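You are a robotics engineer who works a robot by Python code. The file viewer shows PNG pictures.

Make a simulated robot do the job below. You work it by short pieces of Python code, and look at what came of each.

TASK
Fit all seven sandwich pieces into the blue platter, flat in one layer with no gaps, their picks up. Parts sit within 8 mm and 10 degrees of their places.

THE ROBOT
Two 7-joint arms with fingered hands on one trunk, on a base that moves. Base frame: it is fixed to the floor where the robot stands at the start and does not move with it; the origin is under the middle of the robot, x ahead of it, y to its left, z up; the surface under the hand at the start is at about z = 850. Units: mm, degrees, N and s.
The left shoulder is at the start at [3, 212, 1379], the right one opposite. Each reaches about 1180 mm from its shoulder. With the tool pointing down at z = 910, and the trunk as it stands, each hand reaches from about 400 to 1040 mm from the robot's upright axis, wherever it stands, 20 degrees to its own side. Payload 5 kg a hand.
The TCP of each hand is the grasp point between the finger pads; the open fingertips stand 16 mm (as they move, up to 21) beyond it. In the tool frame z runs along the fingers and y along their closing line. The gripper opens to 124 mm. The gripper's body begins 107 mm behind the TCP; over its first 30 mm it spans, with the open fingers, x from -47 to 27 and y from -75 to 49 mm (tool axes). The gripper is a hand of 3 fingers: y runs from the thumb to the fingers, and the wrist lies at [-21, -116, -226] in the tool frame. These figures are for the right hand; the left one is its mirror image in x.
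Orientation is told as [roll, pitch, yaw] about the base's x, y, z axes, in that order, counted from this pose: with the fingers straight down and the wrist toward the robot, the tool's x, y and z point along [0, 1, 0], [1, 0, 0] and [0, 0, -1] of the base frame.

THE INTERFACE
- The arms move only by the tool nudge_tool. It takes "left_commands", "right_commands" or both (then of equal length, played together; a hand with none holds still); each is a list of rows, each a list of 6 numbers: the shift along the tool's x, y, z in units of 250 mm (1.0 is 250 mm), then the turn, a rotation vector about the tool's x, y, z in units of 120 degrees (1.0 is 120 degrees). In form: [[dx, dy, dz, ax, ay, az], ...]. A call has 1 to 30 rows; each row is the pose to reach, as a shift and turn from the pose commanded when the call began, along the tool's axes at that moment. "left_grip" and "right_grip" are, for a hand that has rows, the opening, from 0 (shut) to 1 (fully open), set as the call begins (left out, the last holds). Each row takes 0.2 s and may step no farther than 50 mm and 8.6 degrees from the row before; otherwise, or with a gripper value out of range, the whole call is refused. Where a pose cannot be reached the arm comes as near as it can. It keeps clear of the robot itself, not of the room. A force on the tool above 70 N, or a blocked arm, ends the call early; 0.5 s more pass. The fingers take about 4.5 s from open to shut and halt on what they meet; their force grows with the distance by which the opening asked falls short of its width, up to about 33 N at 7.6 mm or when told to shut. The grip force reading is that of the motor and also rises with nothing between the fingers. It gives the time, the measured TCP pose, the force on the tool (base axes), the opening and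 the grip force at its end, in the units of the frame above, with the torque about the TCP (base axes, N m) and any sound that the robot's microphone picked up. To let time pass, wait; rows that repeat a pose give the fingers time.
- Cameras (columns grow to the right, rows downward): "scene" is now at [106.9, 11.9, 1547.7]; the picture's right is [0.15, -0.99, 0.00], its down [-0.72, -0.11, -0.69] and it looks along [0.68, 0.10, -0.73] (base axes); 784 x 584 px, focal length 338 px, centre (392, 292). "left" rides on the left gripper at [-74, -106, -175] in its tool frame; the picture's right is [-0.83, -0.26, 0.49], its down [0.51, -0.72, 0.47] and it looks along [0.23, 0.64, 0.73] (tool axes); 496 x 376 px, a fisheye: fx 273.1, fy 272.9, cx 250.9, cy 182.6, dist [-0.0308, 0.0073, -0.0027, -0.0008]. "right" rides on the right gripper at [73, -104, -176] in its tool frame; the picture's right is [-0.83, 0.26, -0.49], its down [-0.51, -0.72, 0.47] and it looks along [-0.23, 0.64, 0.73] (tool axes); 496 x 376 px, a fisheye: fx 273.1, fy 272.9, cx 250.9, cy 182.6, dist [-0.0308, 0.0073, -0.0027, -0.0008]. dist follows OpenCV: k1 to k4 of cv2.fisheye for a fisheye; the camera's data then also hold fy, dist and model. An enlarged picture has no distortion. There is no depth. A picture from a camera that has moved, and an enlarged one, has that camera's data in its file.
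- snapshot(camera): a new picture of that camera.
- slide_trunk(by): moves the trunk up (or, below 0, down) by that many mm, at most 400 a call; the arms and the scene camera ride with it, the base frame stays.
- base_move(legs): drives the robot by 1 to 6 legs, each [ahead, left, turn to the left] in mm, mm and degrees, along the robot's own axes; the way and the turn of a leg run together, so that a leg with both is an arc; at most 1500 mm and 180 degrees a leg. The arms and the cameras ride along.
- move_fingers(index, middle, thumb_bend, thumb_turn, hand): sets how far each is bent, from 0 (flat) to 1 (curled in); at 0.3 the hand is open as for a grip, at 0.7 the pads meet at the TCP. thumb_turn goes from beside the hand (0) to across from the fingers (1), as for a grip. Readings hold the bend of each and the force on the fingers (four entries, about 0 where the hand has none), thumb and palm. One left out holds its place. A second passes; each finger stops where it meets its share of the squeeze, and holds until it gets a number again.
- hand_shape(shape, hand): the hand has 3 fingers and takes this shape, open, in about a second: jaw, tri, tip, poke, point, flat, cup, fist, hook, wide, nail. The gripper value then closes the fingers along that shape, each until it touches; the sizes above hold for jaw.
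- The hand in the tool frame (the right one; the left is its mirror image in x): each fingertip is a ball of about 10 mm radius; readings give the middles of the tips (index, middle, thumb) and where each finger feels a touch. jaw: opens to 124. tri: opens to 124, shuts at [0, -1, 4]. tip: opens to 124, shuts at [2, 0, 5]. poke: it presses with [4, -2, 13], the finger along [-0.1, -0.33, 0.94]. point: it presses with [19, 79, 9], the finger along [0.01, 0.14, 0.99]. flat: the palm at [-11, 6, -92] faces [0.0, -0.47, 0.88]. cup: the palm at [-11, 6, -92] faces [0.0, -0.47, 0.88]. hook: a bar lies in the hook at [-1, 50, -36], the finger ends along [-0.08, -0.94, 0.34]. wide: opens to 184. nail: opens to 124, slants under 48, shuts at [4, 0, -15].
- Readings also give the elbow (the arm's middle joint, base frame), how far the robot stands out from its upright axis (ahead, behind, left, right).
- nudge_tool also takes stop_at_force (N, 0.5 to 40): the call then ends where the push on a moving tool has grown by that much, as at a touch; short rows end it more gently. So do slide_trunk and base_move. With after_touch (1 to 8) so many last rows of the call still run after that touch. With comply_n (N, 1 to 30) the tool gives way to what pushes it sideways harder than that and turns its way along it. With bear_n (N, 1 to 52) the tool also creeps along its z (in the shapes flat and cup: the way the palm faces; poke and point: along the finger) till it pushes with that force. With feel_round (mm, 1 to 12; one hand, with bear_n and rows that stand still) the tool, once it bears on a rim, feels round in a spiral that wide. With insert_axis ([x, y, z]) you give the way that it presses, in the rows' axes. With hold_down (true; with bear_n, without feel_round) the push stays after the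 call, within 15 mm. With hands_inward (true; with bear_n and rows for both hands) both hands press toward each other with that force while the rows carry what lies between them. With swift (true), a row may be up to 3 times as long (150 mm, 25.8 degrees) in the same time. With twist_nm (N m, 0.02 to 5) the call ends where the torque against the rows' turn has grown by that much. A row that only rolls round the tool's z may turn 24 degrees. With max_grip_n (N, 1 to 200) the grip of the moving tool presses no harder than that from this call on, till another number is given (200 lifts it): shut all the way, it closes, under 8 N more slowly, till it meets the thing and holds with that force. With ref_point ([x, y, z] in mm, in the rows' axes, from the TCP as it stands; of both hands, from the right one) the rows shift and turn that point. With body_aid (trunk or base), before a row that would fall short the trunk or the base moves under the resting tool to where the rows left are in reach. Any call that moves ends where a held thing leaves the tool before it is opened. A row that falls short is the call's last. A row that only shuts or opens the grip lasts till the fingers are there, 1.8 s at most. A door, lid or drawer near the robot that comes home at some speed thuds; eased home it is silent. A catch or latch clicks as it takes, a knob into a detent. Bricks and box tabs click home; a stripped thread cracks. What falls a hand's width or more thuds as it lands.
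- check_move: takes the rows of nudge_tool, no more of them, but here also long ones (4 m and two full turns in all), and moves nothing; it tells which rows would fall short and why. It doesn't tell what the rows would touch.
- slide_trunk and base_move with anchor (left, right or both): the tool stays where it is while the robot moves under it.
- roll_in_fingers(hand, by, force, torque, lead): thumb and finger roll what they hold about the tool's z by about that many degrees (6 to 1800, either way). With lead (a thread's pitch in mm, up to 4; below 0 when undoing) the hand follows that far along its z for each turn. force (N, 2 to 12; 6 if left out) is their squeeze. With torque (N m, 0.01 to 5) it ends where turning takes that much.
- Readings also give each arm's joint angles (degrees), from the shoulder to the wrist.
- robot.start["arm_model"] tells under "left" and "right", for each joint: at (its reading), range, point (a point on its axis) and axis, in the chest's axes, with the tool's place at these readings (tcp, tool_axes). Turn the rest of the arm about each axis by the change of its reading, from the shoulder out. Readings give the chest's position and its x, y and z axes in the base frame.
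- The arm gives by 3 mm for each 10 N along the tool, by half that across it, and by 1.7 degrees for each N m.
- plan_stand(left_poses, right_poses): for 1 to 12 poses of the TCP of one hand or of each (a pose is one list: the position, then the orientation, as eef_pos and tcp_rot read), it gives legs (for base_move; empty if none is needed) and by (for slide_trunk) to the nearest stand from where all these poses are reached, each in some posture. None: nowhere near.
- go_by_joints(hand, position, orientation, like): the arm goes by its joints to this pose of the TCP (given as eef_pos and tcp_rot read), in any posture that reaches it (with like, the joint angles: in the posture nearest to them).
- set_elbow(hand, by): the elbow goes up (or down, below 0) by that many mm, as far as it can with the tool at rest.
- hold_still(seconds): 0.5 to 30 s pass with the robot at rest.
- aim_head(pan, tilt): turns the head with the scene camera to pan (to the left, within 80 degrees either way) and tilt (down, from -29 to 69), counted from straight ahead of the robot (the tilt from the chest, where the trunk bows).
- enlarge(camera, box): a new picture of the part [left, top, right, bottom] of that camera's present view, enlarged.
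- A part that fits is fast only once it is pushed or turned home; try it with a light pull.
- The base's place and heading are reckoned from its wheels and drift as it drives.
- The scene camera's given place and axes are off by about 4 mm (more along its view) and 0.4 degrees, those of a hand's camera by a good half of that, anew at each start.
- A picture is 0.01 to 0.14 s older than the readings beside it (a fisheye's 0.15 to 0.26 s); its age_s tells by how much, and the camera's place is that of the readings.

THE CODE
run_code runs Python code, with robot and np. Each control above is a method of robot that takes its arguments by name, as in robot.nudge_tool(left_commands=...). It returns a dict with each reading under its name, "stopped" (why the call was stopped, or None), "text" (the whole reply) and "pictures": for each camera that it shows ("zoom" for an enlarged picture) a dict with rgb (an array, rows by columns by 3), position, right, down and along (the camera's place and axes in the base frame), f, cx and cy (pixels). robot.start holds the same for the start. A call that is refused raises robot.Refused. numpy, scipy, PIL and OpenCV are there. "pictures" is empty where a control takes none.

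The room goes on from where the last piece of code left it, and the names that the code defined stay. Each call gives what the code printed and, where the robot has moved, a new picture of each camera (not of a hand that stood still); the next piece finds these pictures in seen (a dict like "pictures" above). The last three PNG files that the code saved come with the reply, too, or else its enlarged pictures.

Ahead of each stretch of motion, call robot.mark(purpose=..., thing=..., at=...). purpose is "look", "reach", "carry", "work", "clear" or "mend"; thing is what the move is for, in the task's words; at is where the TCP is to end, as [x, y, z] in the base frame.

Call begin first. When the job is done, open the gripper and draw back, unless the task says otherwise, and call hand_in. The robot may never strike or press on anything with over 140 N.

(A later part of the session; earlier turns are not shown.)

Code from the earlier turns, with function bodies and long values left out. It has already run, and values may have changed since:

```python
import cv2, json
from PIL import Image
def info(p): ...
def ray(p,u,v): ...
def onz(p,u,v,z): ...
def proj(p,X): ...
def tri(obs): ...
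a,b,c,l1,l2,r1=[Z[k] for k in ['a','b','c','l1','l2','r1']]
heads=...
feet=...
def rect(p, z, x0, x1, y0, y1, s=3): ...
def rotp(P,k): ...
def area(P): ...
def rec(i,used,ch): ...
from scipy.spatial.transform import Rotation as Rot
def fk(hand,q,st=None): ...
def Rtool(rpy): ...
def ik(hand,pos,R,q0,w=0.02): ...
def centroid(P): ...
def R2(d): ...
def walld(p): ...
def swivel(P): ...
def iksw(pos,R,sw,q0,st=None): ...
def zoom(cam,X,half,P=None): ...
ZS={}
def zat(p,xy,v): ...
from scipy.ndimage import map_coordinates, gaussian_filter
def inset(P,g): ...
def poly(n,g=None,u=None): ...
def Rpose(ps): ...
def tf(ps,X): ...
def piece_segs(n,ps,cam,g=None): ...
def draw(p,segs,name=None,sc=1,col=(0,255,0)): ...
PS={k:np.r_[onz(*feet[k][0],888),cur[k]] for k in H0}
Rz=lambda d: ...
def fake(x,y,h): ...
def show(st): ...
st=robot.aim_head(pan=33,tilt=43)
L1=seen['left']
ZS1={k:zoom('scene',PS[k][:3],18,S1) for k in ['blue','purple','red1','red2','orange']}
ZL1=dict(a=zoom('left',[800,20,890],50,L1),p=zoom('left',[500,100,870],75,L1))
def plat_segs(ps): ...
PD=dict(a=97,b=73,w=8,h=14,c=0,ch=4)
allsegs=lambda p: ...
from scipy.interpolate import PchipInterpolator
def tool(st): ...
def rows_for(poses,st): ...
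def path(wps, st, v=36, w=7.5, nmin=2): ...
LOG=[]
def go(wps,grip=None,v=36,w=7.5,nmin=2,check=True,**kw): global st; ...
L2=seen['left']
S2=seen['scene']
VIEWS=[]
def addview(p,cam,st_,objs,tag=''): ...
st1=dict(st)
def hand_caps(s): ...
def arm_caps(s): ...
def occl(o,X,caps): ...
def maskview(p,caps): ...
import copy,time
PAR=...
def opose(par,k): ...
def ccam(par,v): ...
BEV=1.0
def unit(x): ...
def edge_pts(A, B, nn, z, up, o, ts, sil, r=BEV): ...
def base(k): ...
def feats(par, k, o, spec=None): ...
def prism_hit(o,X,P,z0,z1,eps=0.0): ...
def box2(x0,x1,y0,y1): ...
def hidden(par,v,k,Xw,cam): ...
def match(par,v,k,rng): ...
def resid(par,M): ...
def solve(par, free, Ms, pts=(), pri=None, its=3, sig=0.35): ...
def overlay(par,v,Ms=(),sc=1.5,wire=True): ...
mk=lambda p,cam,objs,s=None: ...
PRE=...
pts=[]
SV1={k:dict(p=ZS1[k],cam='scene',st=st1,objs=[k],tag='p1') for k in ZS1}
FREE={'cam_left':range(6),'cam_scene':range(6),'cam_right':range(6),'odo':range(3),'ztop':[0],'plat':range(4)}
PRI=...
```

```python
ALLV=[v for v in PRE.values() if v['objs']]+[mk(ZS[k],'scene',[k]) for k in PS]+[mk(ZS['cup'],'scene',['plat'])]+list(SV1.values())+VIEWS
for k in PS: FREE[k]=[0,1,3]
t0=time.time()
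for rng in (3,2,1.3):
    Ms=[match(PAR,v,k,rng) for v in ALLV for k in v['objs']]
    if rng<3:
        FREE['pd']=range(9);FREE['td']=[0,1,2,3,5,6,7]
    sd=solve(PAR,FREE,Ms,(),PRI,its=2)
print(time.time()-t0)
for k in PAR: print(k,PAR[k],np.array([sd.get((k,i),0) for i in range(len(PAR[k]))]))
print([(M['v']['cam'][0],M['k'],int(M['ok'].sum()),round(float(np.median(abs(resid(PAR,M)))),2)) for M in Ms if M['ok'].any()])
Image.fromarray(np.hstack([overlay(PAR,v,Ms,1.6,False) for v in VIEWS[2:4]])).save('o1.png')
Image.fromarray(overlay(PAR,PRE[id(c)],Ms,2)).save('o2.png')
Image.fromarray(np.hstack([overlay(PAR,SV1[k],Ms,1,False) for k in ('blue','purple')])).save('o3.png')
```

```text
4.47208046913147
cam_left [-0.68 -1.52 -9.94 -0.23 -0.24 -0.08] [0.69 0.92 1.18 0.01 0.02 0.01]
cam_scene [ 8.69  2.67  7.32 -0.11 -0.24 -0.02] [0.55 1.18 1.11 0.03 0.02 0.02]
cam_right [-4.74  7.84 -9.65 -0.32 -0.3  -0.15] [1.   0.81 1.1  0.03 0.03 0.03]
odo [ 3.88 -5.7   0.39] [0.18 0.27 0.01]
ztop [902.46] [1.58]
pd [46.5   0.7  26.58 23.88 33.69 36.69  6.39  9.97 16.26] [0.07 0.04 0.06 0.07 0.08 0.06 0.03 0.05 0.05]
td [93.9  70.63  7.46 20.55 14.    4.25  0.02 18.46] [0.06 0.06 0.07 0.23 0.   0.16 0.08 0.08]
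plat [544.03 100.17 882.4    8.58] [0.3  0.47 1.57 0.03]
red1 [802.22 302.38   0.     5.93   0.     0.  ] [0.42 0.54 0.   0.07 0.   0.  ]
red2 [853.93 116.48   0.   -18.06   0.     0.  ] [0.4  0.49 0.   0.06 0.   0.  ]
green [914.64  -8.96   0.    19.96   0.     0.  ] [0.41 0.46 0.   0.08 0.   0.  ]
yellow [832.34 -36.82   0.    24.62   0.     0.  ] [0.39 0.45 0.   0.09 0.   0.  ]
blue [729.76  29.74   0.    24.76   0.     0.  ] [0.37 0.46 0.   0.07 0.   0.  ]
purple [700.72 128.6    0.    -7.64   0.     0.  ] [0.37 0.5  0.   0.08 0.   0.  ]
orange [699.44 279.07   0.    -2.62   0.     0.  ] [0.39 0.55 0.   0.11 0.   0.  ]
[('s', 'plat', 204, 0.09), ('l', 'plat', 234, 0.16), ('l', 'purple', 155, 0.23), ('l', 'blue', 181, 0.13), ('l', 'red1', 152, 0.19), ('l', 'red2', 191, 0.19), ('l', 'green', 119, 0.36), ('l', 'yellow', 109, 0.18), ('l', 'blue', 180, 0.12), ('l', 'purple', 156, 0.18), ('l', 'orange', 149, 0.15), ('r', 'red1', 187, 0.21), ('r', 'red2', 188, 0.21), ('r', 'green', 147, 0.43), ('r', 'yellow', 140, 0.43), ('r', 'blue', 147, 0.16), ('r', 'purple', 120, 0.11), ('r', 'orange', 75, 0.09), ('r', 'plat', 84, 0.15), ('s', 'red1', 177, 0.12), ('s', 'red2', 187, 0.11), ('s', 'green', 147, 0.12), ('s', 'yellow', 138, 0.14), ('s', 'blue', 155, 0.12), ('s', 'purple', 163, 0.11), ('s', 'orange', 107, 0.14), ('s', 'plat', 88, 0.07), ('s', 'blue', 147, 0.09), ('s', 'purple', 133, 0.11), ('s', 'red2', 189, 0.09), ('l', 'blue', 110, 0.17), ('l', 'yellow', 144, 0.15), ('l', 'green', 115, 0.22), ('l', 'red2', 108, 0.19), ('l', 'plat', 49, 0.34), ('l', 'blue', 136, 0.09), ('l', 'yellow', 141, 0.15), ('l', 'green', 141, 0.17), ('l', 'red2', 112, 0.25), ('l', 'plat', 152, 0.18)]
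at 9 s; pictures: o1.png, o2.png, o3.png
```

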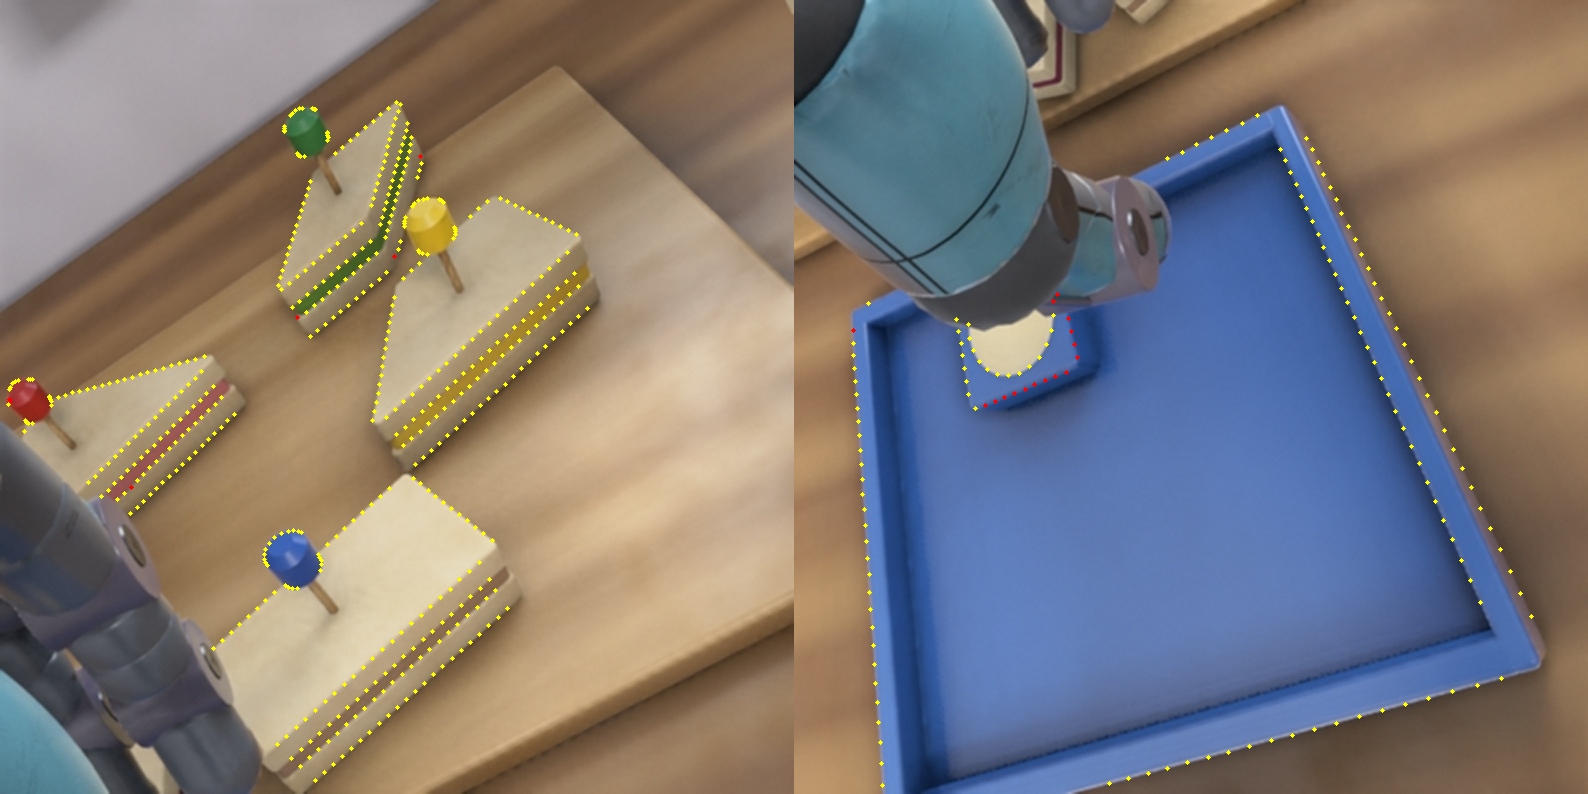

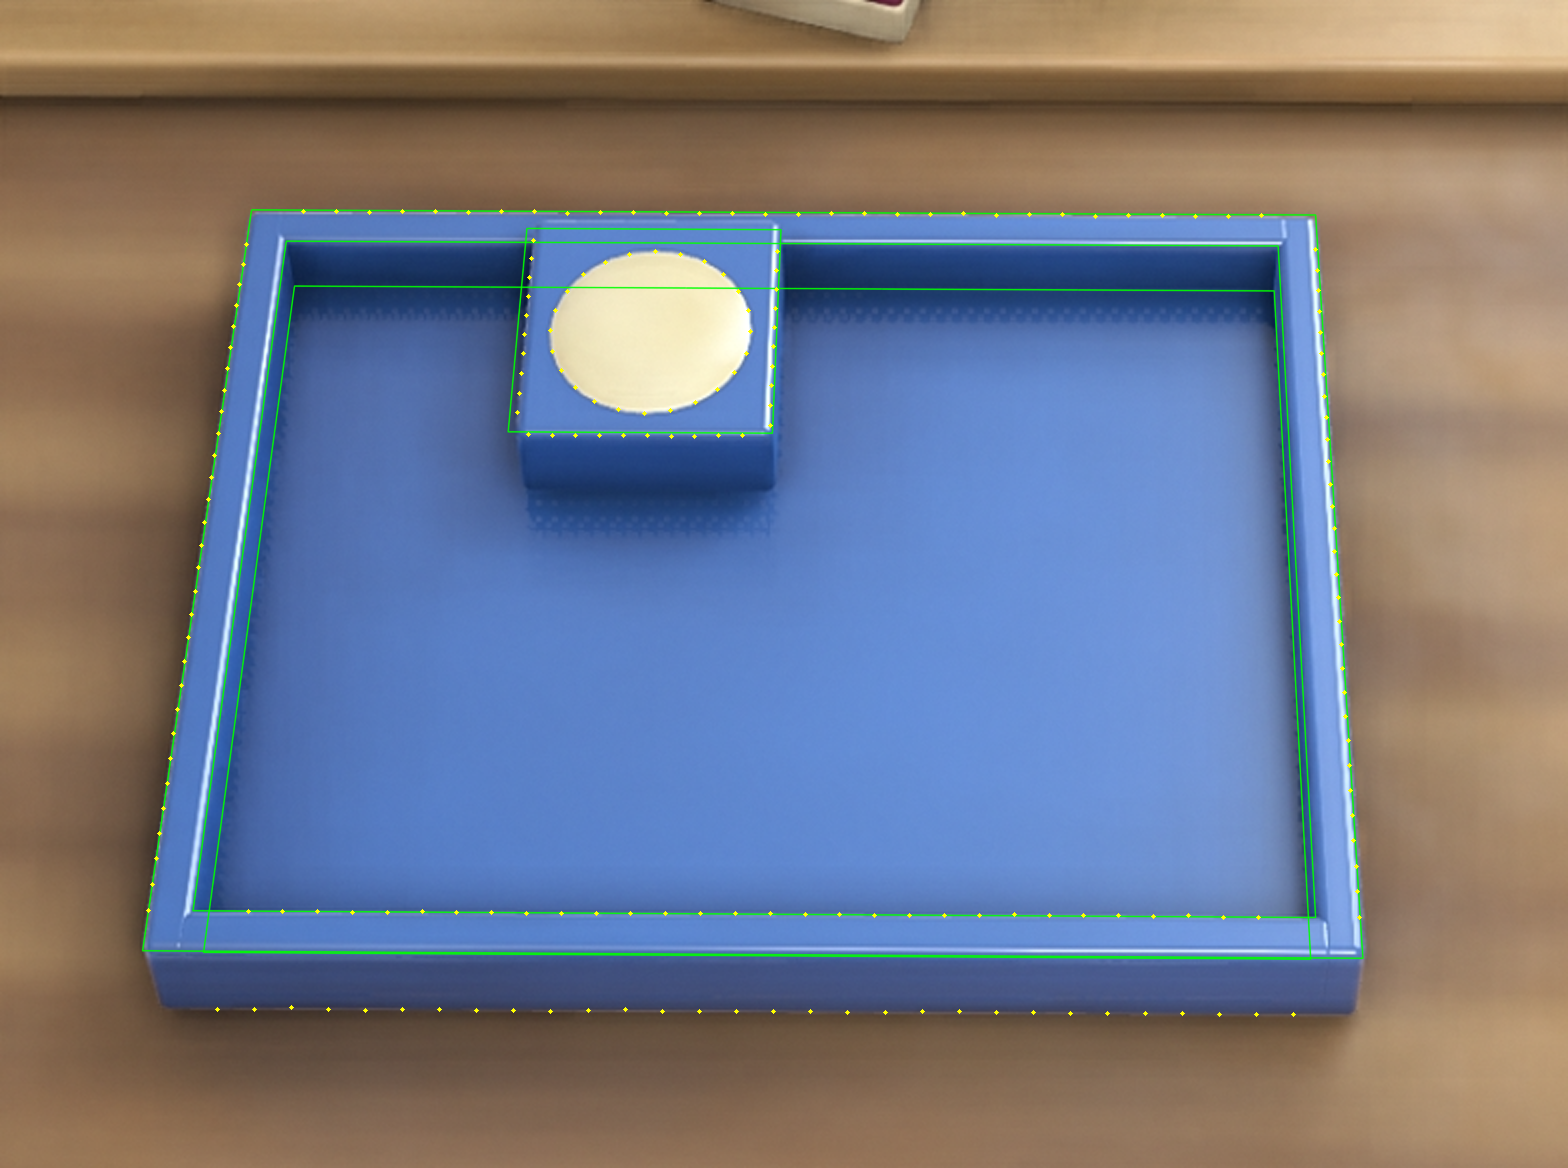

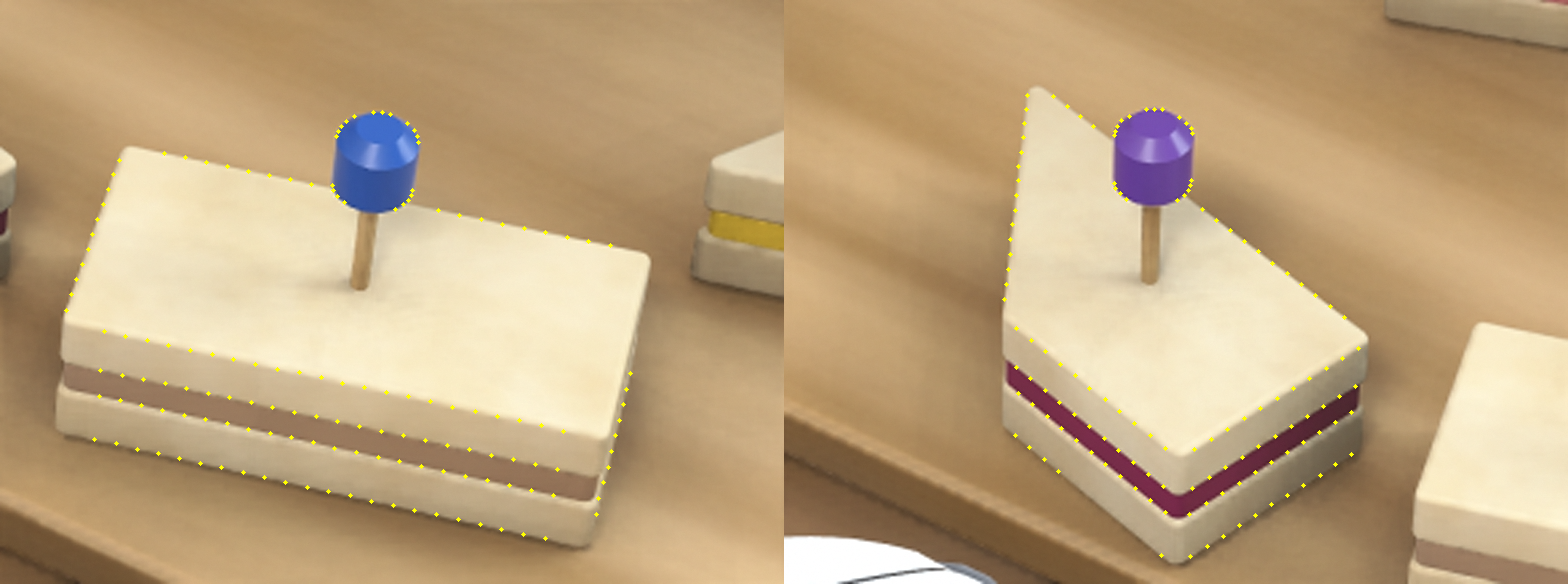

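```python
def vkey(v): return 'v_'+v['cam']+'_'+v['tag']
def ccam(par,v):
    p=v['p'];cc=par['cam_'+v['cam']];fs_=1+cc[6]/100;cc=cc[:6]+par.get(vkey(v),0)
    A=np.stack([p['right'],p['down'],p['along']],1);pos=p['position']+A@cc[:3];A=A@Rot.from_rotvec(np.radians(cc[3:])).as_matrix()
    if v['tag']=='pre':
        o=par['odo'];Rr=Rz(o[2]);pos=Rr@pos+[o[0],o[1],0];A=Rr@A
    q=dict(p);q.update(position=pos,right=A[:,0],down=A[:,1],along=A[:,2],f=p['f']*fs_)
    if 'fy' in q: q['fy']=q['fy']*fs_
    return q
def solve(par,free,Ms,pts=(),pri=None,its=3,sig=.6,extra=()):
    idx=[(k,i) for k in free for i in free[k]];pri=pri or {}
    blocks=[((lambda p_,M=M:resid(p_,M)),M['w'][M['ok']]/sig,{M['k'],'cam_'+M['v']['cam'],vkey(M['v']),'pd','td' if M['k']=='plat' else 'ztop'}|({'odo'} if M['v']['tag']=='pre' else set()),.5) for M in Ms if M['ok'].any()]+list(extra)
    for v,k,X,uv in pts:
        def f(p_,v=v,k=k,X=X,uv=uv):
            cam=ccam(p_,v);Xw=tf(opose(p_,k),X);return (proj(cam,Xw)[0]-uv)*((Xw-cam['position'])@cam['along'])/cam['f']
        blocks.append((f,np.ones(2)/1.,{k,'cam_'+v['cam'],vkey(v),'ztop','odo'},5))
    for _ in range(its):
        Hs=np.eye(len(idx))*1e-4;g=np.zeros(len(idx))
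        for f,w,dep,cs in blocks:
            r=f(par);J=np.zeros((len(r),len(idx)))
            for j,(k,i) in enumerate(idx):
                if k in dep: par[k][i]+=1e-3;J[:,j]=(f(par)-r)/1e-3;par[k][i]-=1e-3
            ww=w**2/(1+(r/cs)**2);Hs+=J.T@(J*ww[:,None]);g+=J.T@(r*ww)
        for j,(k,i) in enumerate(idx):
            if k in pri: m_,sd=pri[k];Hs[j,j]+=1/sd[i]**2;g[j]+=(par[k][i]-m_[i])/sd[i]**2
        d=-np.linalg.solve(Hs,g)
        for j,(k,i) in enumerate(idx): par[k][i]+=d[j]
    return dict(zip(idx,np.sqrt(np.diag(np.linalg.inv(Hs)))))
for k in ('left','right','scene'):
    PAR['cam_'+k]=np.r_[PAR['cam_'+k],0];PRI['cam_'+k]=(np.zeros(7),list(PRI['cam_'+k][1])+[.3])
def regv(v):
    k=vkey(v)
    if k not in PAR: PAR[k]=np.zeros(6);FREE[k]=range(6);PRI[k]=(np.zeros(6),[.7,.7,.7,.1,.1,.1])
for v in ALLV: regv(v)
for rng in (1.5,1.5,1.2):
    Ms=[match(PAR,v,k,rng) for v in ALLV for k in v['objs']]
    sd=solve(PAR,FREE,Ms,(),PRI,its=3)
def rep(keys=None):
    for k in keys or PAR: print(k,PAR[k],np.array([sd.get((k,i),0) for i in range(len(PAR[k]))]))
rep()
print([(M['v']['cam'][0],M['k'],int(M['ok'].sum()),round(float(np.median(abs(resid(PAR,M)))),2)) for M in Ms if M['ok'].any()])
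def tipview(par,v,sc=1.5,r=10):
    cam=ccam(par,v);p0,R=tool(v['st']);segs=[]
    for t in v['st']['left_fingertips']:
        X=p0+R@np.array(t);d=unit(X-cam['position']);e1=unit(np.cross(d,[0,0,1]));e2=np.cross(e1,d);th=np.linspace(0,2*np.pi,25)
        Q=X+r*(np.cos(th)[:,None]*e1+np.sin(th)[:,None]*e2);segs+=[[Q[i],Q[i+1]] for i in range(24)]
    return draw(cam,segs,sc=sc)
vt=dict(p=zoom('left',np.array(st['left_eef_pos']),60,L2),cam='left',st=st,tag='p2',objs=[])
vs=dict(p=zoom('scene',np.array(st['left_eef_pos']),25,S2),cam='scene',st=st,tag='p1',objs=[])
Image.fromarray(tipview(PAR,vt,2)).save('o1.png');Image.fromarray(tipview(PAR,vs,1.3)).save('o2.png')
```

```text
cam_left [-2.82 -1.62 -0.18  0.02 -0.26 -0.01  0.  ] [1.38 1.5  2.01 0.09 0.09 0.11 0.  ]
cam_scene [ 6.39  1.22  7.22  0.04 -0.03  0.05  0.  ] [1.6  1.57 2.5  0.09 0.12 0.12 0.  ]
cam_right [-1.77  2.09 -1.67 -0.26 -0.02 -0.02  0.  ] [1.55 1.49 2.01 0.12 0.12 0.14 0.  ]
odo [1.68 0.56 0.43] [1.06 1.51 0.1 ]
ztop [892.96] [2.38]
pd [47.38  0.67 27.08 24.24 34.3  37.29  6.49 10.17 16.58] [0.22 0.07 0.15 0.16 0.19 0.18 0.06 0.09 0.1 ]
td [95.65 72.    7.63 20.91 14.    4.37  0.03 18.83] [0.41 0.31 0.13 0.42 0.   0.28 0.15 0.16]
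plat [553.24 108.67 872.28   8.46] [1.89 1.98 2.44 0.16]
red1 [817.11 314.19   0.     5.97   0.     0.  ] [2.62 2.79 0.   0.2  0.   0.  ]
red2 [869.79 124.63   0.   -18.08   0.     0.  ] [2.56 2.26 0.   0.18 0.   0.  ]
green [931.78  -3.46   0.    20.01   0.     0.  ] [2.69 2.06 0.   0.21 0.   0.  ]
yellow [847.35 -31.69   0.    24.57   0.     0.  ] [2.4  1.89 0.   0.21 0.   0.  ]
blue [742.48  36.45   0.    24.66   0.     0.  ] [2.14 1.9  0.   0.19 0.   0.  ]
purple [713.05 137.3    0.    -7.84   0.     0.  ] [2.16 2.14 0.   0.19 0.   0.  ]
orange [711.96 290.57   0.    -2.74   0.     0.  ] [2.34 2.63 0.   0.25 0.   0.  ]
v_scene_pre [ 0.25 -0.09  0.23  0.02 -0.01  0.  ] [0.66 0.64 0.64 0.07 0.08 0.08]
v_left_pre [-0.03  0.13  0.22 -0.01  0.01 -0.01] [0.62 0.62 0.56 0.07 0.07 0.07]
v_right_pre [-0.22  0.26 -0.09 -0.04 -0.   -0.  ] [0.68 0.68 0.69 0.09 0.09 0.09]
v_scene_p1 [-0.05  0.13 -0.13 -0.02  0.01  0.  ] [0.66 0.64 0.64 0.07 0.08 0.08]
v_left_p1 [ 0.38  0.49 -0.04 -0.05  0.02 -0.05] [0.55 0.56 0.56 0.07 0.07 0.07]
v_left_p2 [-0.69 -0.82 -0.2   0.07 -0.07  0.05] [0.55 0.57 0.54 0.07 0.07 0.06]
[('s', 'plat', 204, 0.1), ('l', 'plat', 234, 0.2), ('l', 'purple', 159, 0.2), ('l', 'blue', 186, 0.1), ('l', 'red1', 135, 0.2), ('l', 'red2', 193, 0.2), ('l', 'green', 122, 0.3), ('l', 'yellow', 115, 0.11), ('l', 'blue', 185, 0.1), ('l', 'purple', 160, 0.2), ('l', 'orange', 116, 0.11), ('r', 'red1', 189, 0.2), ('r', 'red2', 189, 0.2), ('r', 'green', 152, 0.5), ('r', 'yellow', 145, 0.49), ('r', 'blue', 152, 0.1), ('r', 'purple', 122, 0.1), ('r', 'orange', 79, 0.1), ('r', 'plat', 84, 0.11), ('s', 'red1', 181, 0.1), ('s', 'red2', 189, 0.1), ('s', 'green', 152, 0.1), ('s', 'yellow', 143, 0.1), ('s', 'blue', 160, 0.1), ('s', 'purple', 168, 0.1), ('s', 'orange', 110, 0.1), ('s', 'plat',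 88, 0.1), ('s', 'blue', 152, 0.1), ('s', 'purple', 141, 0.1), ('s', 'red2', 191, 0.1), ('l', 'blue', 114, 0.1), ('l', 'yellow', 149, 0.11), ('l', 'green', 119, 0.19), ('l', 'red2', 110, 0.2), ('l', 'plat', 48, 0.11), ('l', 'blue', 140, 0.1), ('l', 'yellow', 146, 0.11), ('l', 'green', 146, 0.1), ('l', 'red2', 116, 0.1), ('l', 'plat', 144, 0.1)]
at 9 s; pictures: o1.png, o2.png
```

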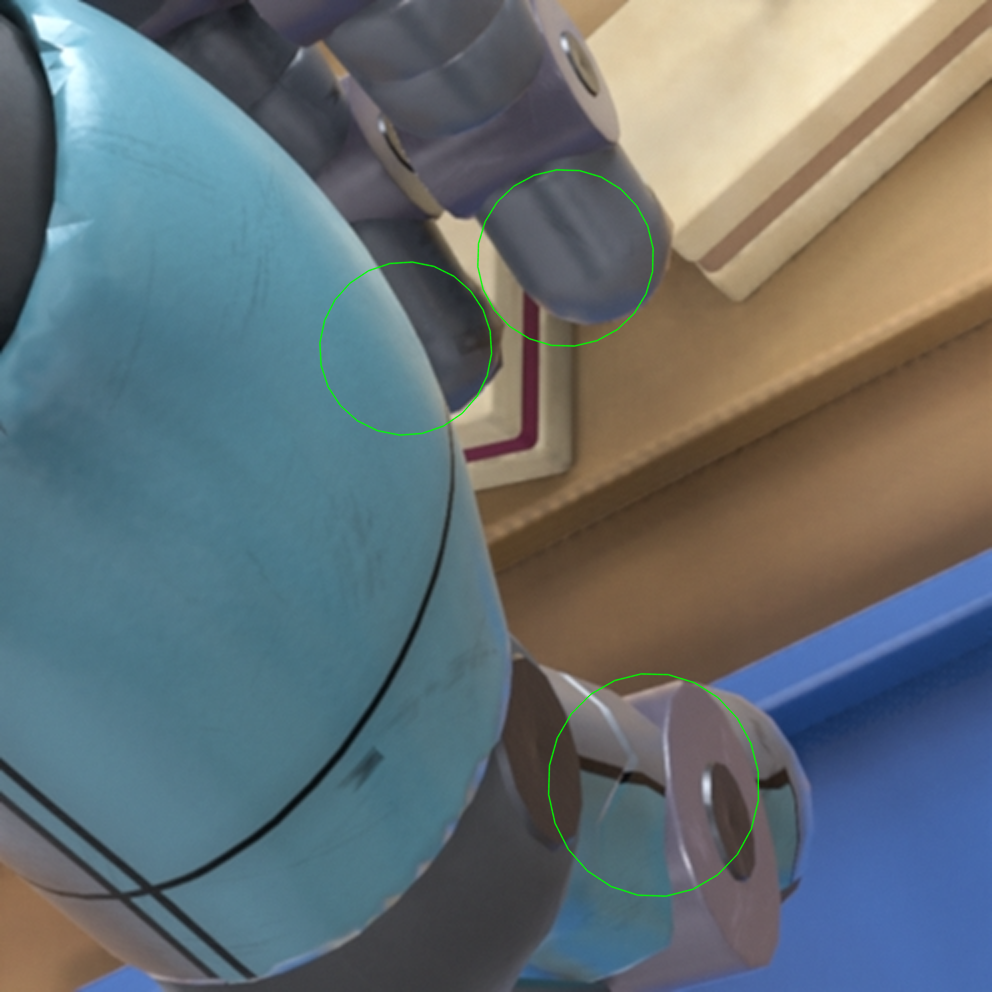

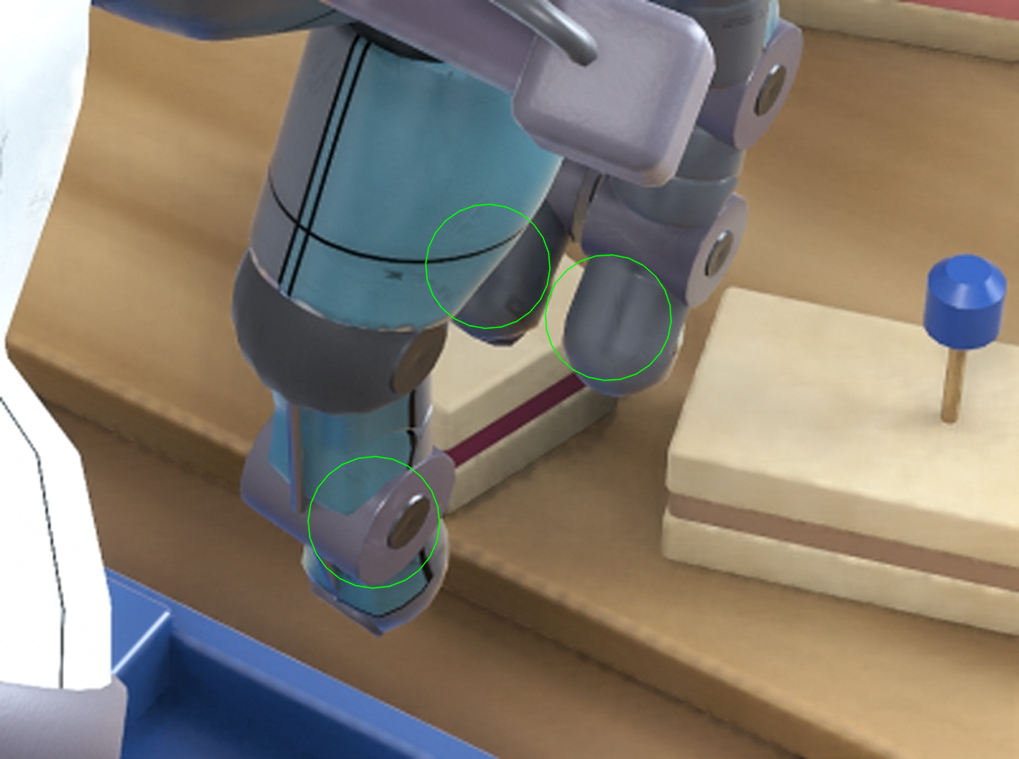

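```python
KT=np.array([3.5,1.2,4.5])  # pick head in the tool frame when pinched
def grasp_pose(k,yaw,dz=0):
    ps=opose(PAR,k);X=tf(ps,[0,0,29.5])-Rtool([0,0,yaw])@KT
    return [X[0],X[1],X[2]+dz,0,0,yaw]
def look(tag,k,half=60,scene=True,objs=None,X=None):
    X=tf(opose(PAR,k),[0,0,5]) if X is None else X
    out=[dict(p=zoom('left',X,half),cam='left',st=st,objs=objs or [k],tag=tag)]
    if scene: out.append(dict(p=zoom('scene',X,24),cam='scene',st=st,objs=objs or [k],tag=tag))
    for v in out: regv(v)
    return out
g=grasp_pose('blue',10)
robot.mark(purpose='reach',thing='rectangular sandwich piece (blue pick)',at=g[:3])
go([grasp_pose('blue',10,30)],grip=0.28)
V3=look('p3','blue');V3.append(dict(p=zoom('left',[880,-20,890],60),cam='left',st=st,objs=['yellow','green'],tag='p3'))
V3.append(dict(p=zoom('scene',[560,70,865],36),cam='scene',st=st,objs=['plat'],tag='p3'))
Image.fromarray(np.hstack([overlay(PAR,V3[i],(),1.6) for i in (0,2)])).save('o1.png')
Image.fromarray(np.hstack([overlay(PAR,V3[i],(),1) for i in (1,3)])).save('o2.png')
```

```text
stopped None t 10.8 pos [743.8, 31.1, 956.6] rot [0.1, 0.2, 10.1] F [0.6, -0.8, 0.4] w 33.7 gf 0.1
  q [29.8, 12.1, 0.2, 101.5, 11.1, -87.6, 3.0] elbow [248.5, -19.8, 959.7] sw 12 wall 350 chest [60.3, -363.5, 1380.4]
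  tips [[-8.0, 27.7, 4.5], [15.2, 27.6, 5.1], [0.3, -27.9, 3.0]] ff [0.0, 0.0, 0.1, 0.0, 0.0, 0.1] [("left joints allow a turn about the tool's z of", [200.0, -200.0])]
at 11 s; pictures: scene, left, o1.png, o2.png
```

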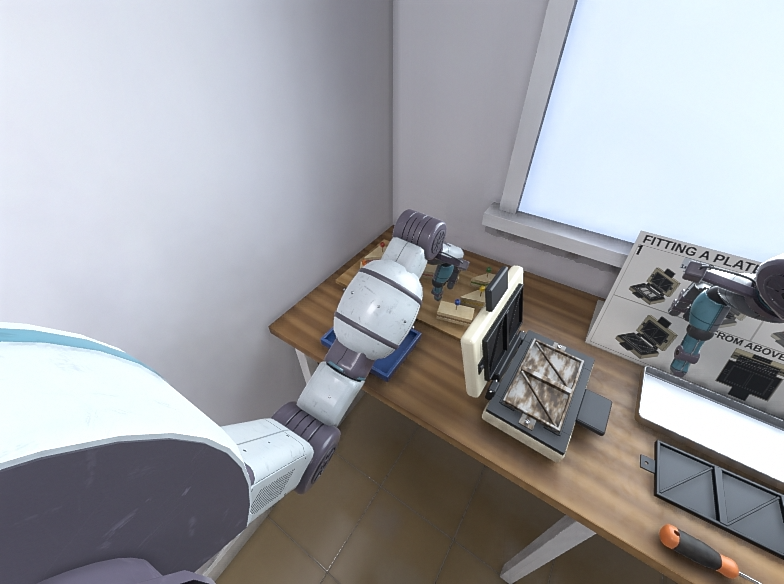

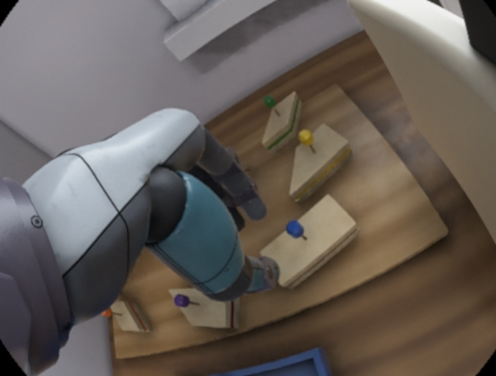

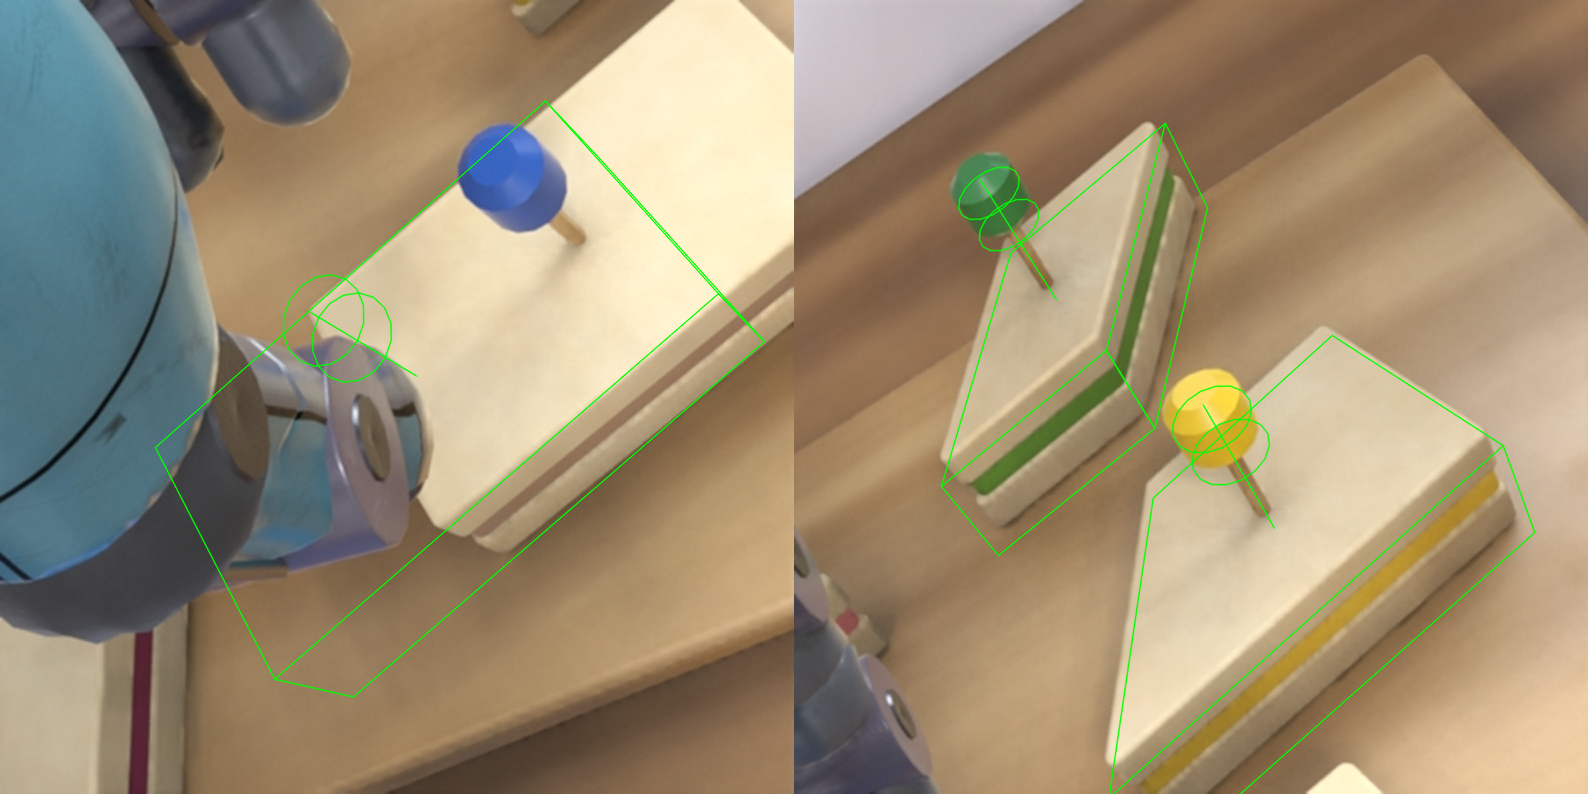

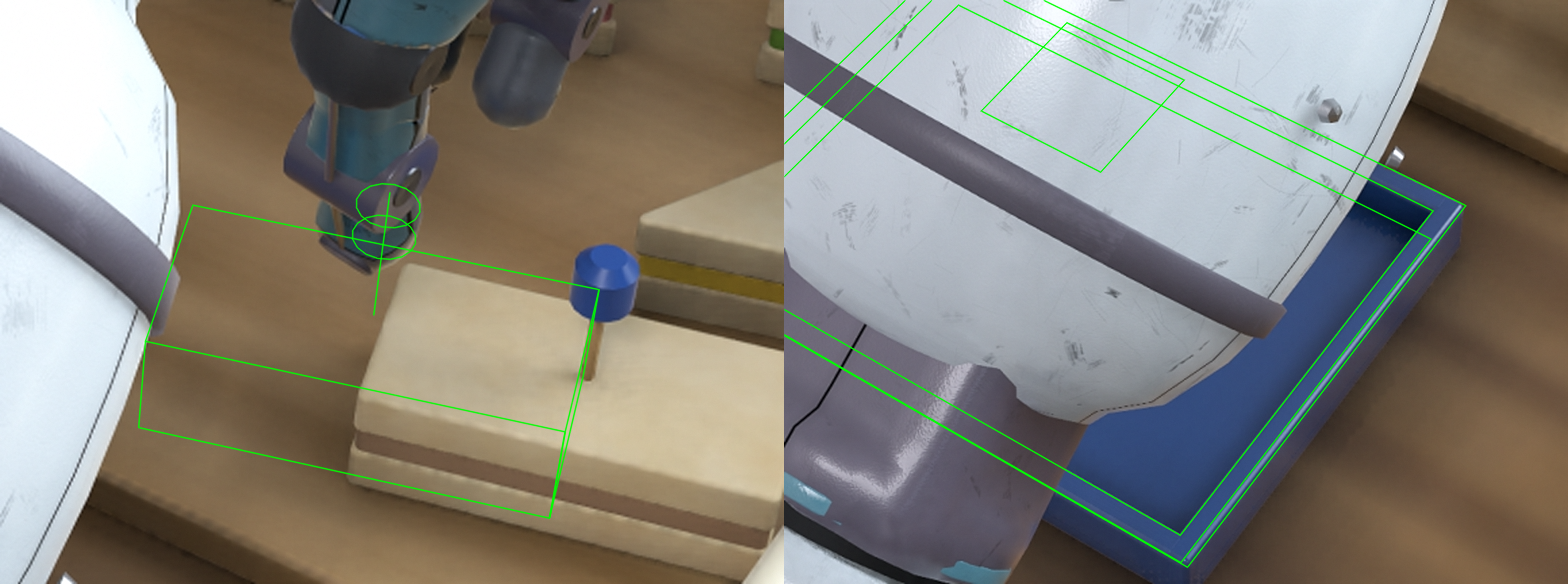

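```python
print(st['text'])
S3=seen['scene'];L3=seen['left']
crop=lambda p:cv2.resize(p['rgb'][230:340,350:510],None,fx=5,fy=5,interpolation=cv2.INTER_CUBIC)
Image.fromarray(np.hstack([crop(S2),crop(S3)])).save('o1.png')
# keep the old pose for the old pictures
PAR['blue_0']=PAR['blue'].copy();FREE['blue_0']=[0,1,3]
def retire(k,new,views):
    for v in views:
        v['objs']=[new if x==k else x for x in v['objs']]
        v['all']=[new if x==k else x for x in v.get('all',list(PS)+['plat'])]
retire('blue','blue_0',ALLV)
X,e=tri([(ccam(PAR,V3[0]),581/1.6,239/1.6),(ccam(PAR,V3[1]),588,377)]);print(X,e)
PAR['blue'][:2]=X[:2]
V3=look('p3','blue',65)+V3[2:]
V3.append(dict(p=zoom('left',opose(PAR,'purple')[:3],50),cam='left',st=st,objs=['purple'],tag='p3'))
V3.append(dict(p=zoom('scene',opose(PAR,'yellow')[:3],24),cam='scene',st=st,objs=['yellow','green'],tag='p3'))
Image.fromarray(np.hstack([overlay(PAR,V3[i],(),1.6) for i in (0,4)])).save('o2.png')
Image.fromarray(np.hstack([overlay(PAR,V3[i],(),1) for i in (1,5)])).save('o3.png')
```

```text
t: 10.8
left_eef_pos: [743.8, 31.1, 956.6]
left_tcp_rot: [0.1, 0.2, 10.1]
left_wrist_force: [0.6, -0.8, 0.4]
left_torque: [0.05, -0.01, -0.02]
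left_grip_width: 33.7
left_grasp_force: 0.1
left_shape: jaw
left_bend: [0.59, 0.59, 0.59, 1.0]
left_finger forces: [0.0, 0.0, 0.1, 0.0, 0.0, 0.1]
left_fingertips: [[-8.0, 27.7, 4.5], [15.2, 27.6, 5.1], [0.3, -27.9, 3.0]]
left_joint angles: [29.8, 12.1, 0.2, 101.5, 11.1, -87.6, 3.0]
left_elbow: [248.5, -19.8, 959.7]
right_eef_pos: [766.5, -422.8, 1107.9]
right_tcp_rot: [0.0, 0.1, 8.9]
right_wrist_force: [-0.8, -0.5, -0.4]
right_torque: [-0.01, -0.03, 0.0]
right_grip_width: 123.9
right_grasp_force: 0.1
right_shape: jaw
right_bend: [0.3, 0.3, 0.3, 0.97]
right_finger forces: [0.0, 0.0, 0.0, 0.0, 0.1, 0.0]
right_fingertips: [[9.3, 71.2, 4.1], [-16.2, 72.1, 5.2], [0.5, -72.1, 2.0]]
right_joint angles: [57.3, 41.9, -45.5, 114.9, 38.5, -91.9, 49.8]
right_elbow: [458.9, -819.4, 1159.8]
left joints allow a turn about the tool's z of: [200.0, -200.0]
trunk travel left (down, up): [-563.0, 0.0]
robot x, y, heading: [78.5, -361.0, 8.9]
stands out: [794.0, 260.0, 385.0, 606.0]
chest position: [60.3, -363.5, 1380.4]
chest axes: [[0.9809, 0.1542, -0.1182], [-0.1553, 0.9879, 0.0001], [0.1168, 0.0183, 0.993]]
head pan, tilt: [32.9, 43.0]
[760.93  -1.71 887.79] [6.6 6.6]
at 11 s; pictures: o1.png, o2.png, o3.png
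```

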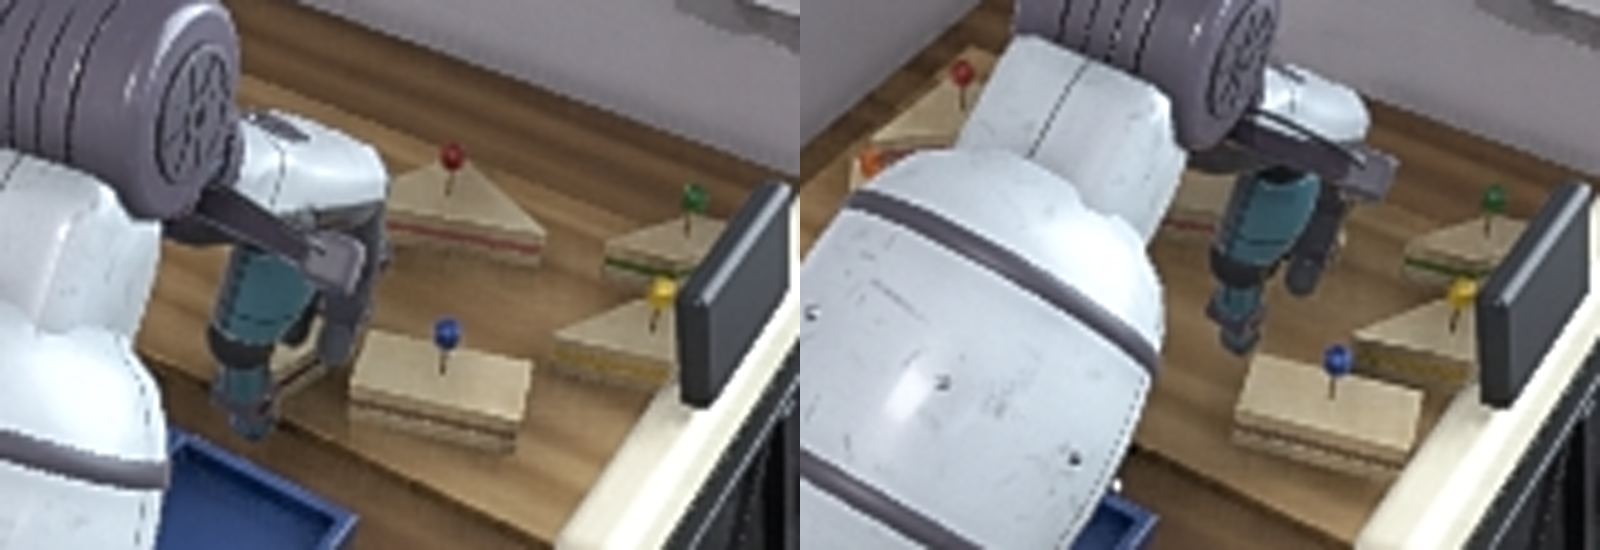

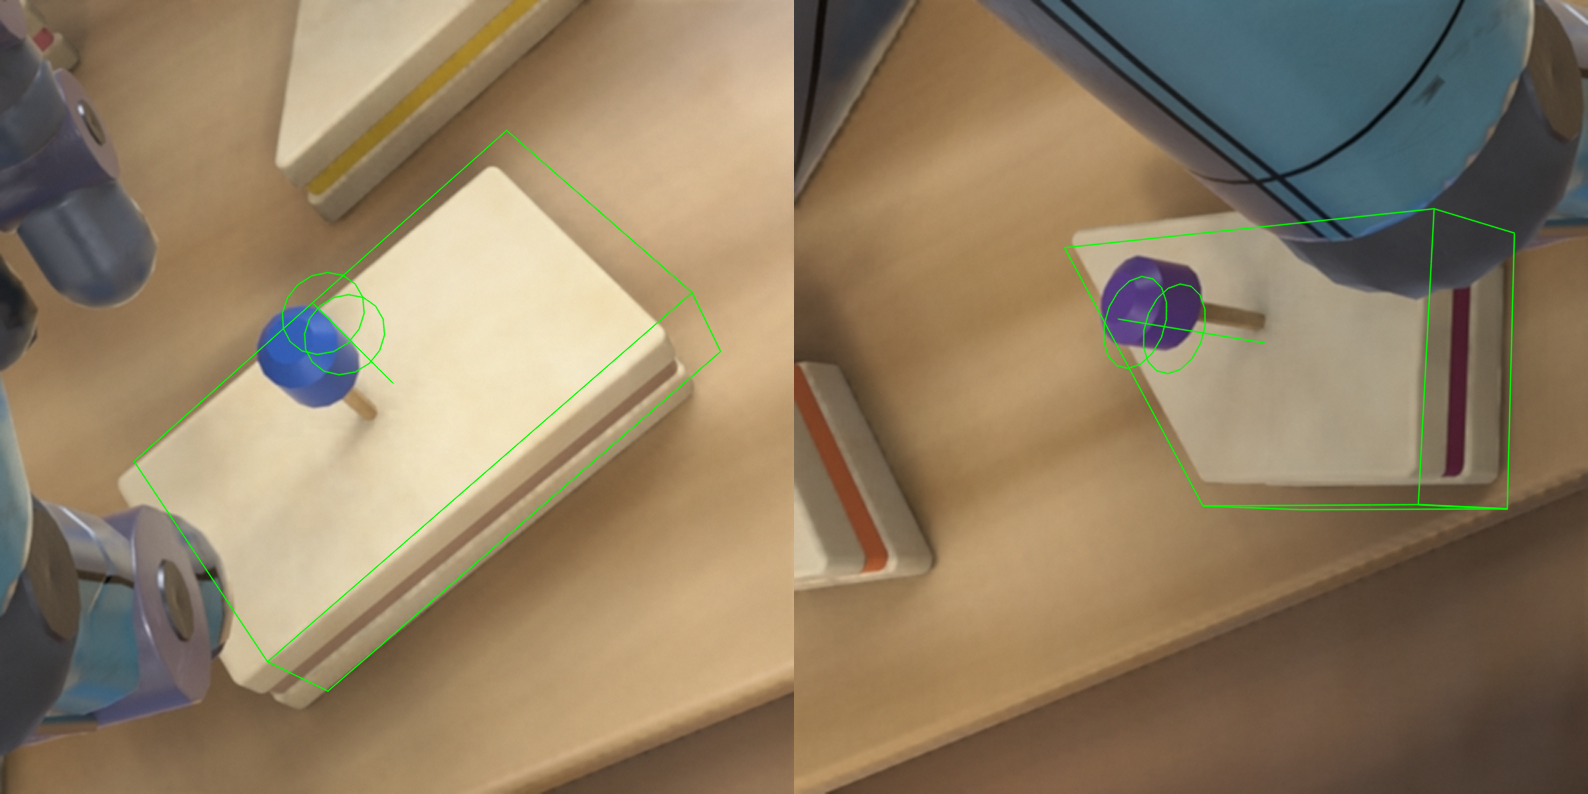

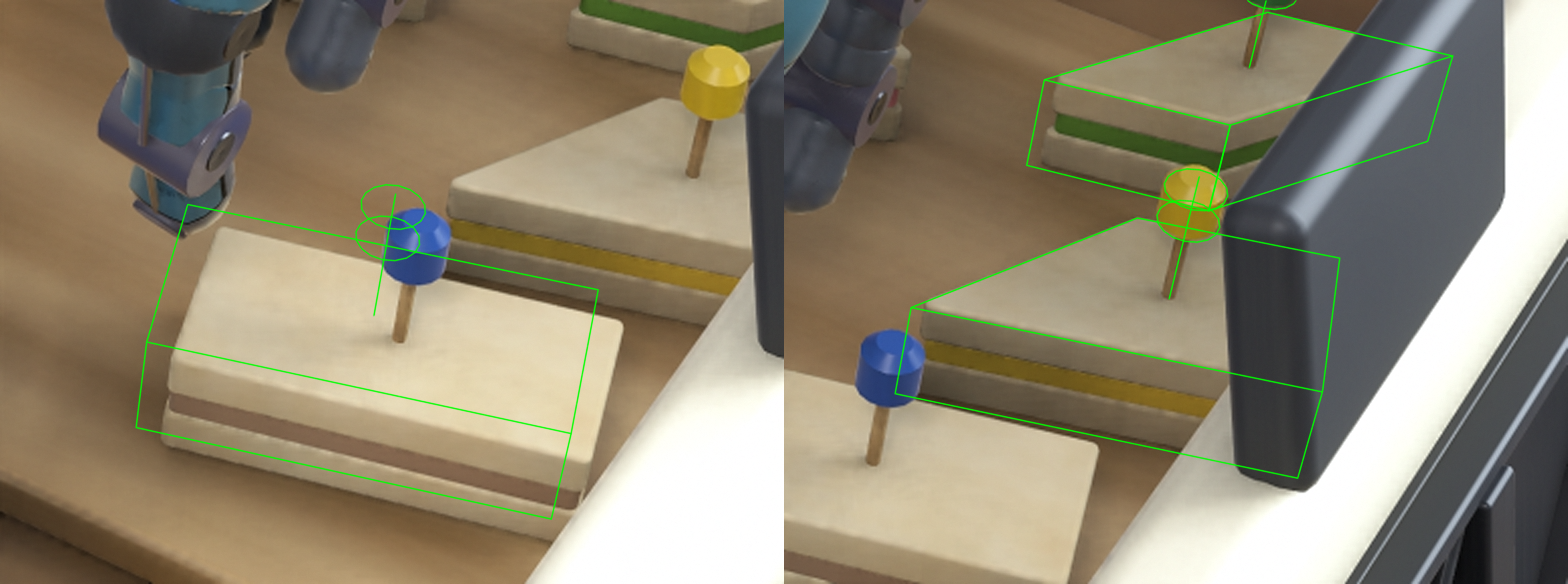

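```python
st=robot.hold_still(seconds=0.6);show(st)
V3=look('p3','blue',65)
V3.append(dict(p=zoom('left',[880,-20,890],60),cam='left',st=st,objs=['yellow','green'],tag='p3'))
V3.append(dict(p=zoom('left',opose(PAR,'purple')[:3],50),cam='left',st=st,objs=['purple'],tag='p3'))
V3.append(dict(p=zoom('scene',[560,70,865],36),cam='scene',st=st,objs=['plat'],tag='p3'))
Image.fromarray(np.hstack([overlay(PAR,V3[i],(),1.1) for i in (0,2,3)])).save('o2.png')
Image.fromarray(np.hstack([overlay(PAR,V3[i],(),1) for i in (1,)])).save('o3.png')
print([v['p']['age_s'] for v in V3])
```

```text
stopped None t 11.6 pos [744.0, 31.0, 956.8] rot [0.0, 0.1, 10.1] F [-0.4, 0.8, 0.5] w 33.7 gf 0.1
  q [29.8, 12.1, 0.2, 101.6, 11.1, -87.4, 3.0] elbow [244.6, -18.2, 961.7] sw 12 wall 348 chest [60.3, -363.5, 1380.4]
  tips [[-8.0, 27.7, 4.5], [15.2, 27.6, 5.1], [0.3, -27.9, 3.0]] ff [0.0, 0.0, 0.1, 0.0, 0.1, 0.0] [('left_mean force', [0.32, 0.35, -0.01]), ('right_mean force', [-0.39, 0.1, 0.33])]
[0.211, 0.052, 0.211, 0.211, 0.052]
at 12 s; pictures: scene, o2.png, o3.png
```

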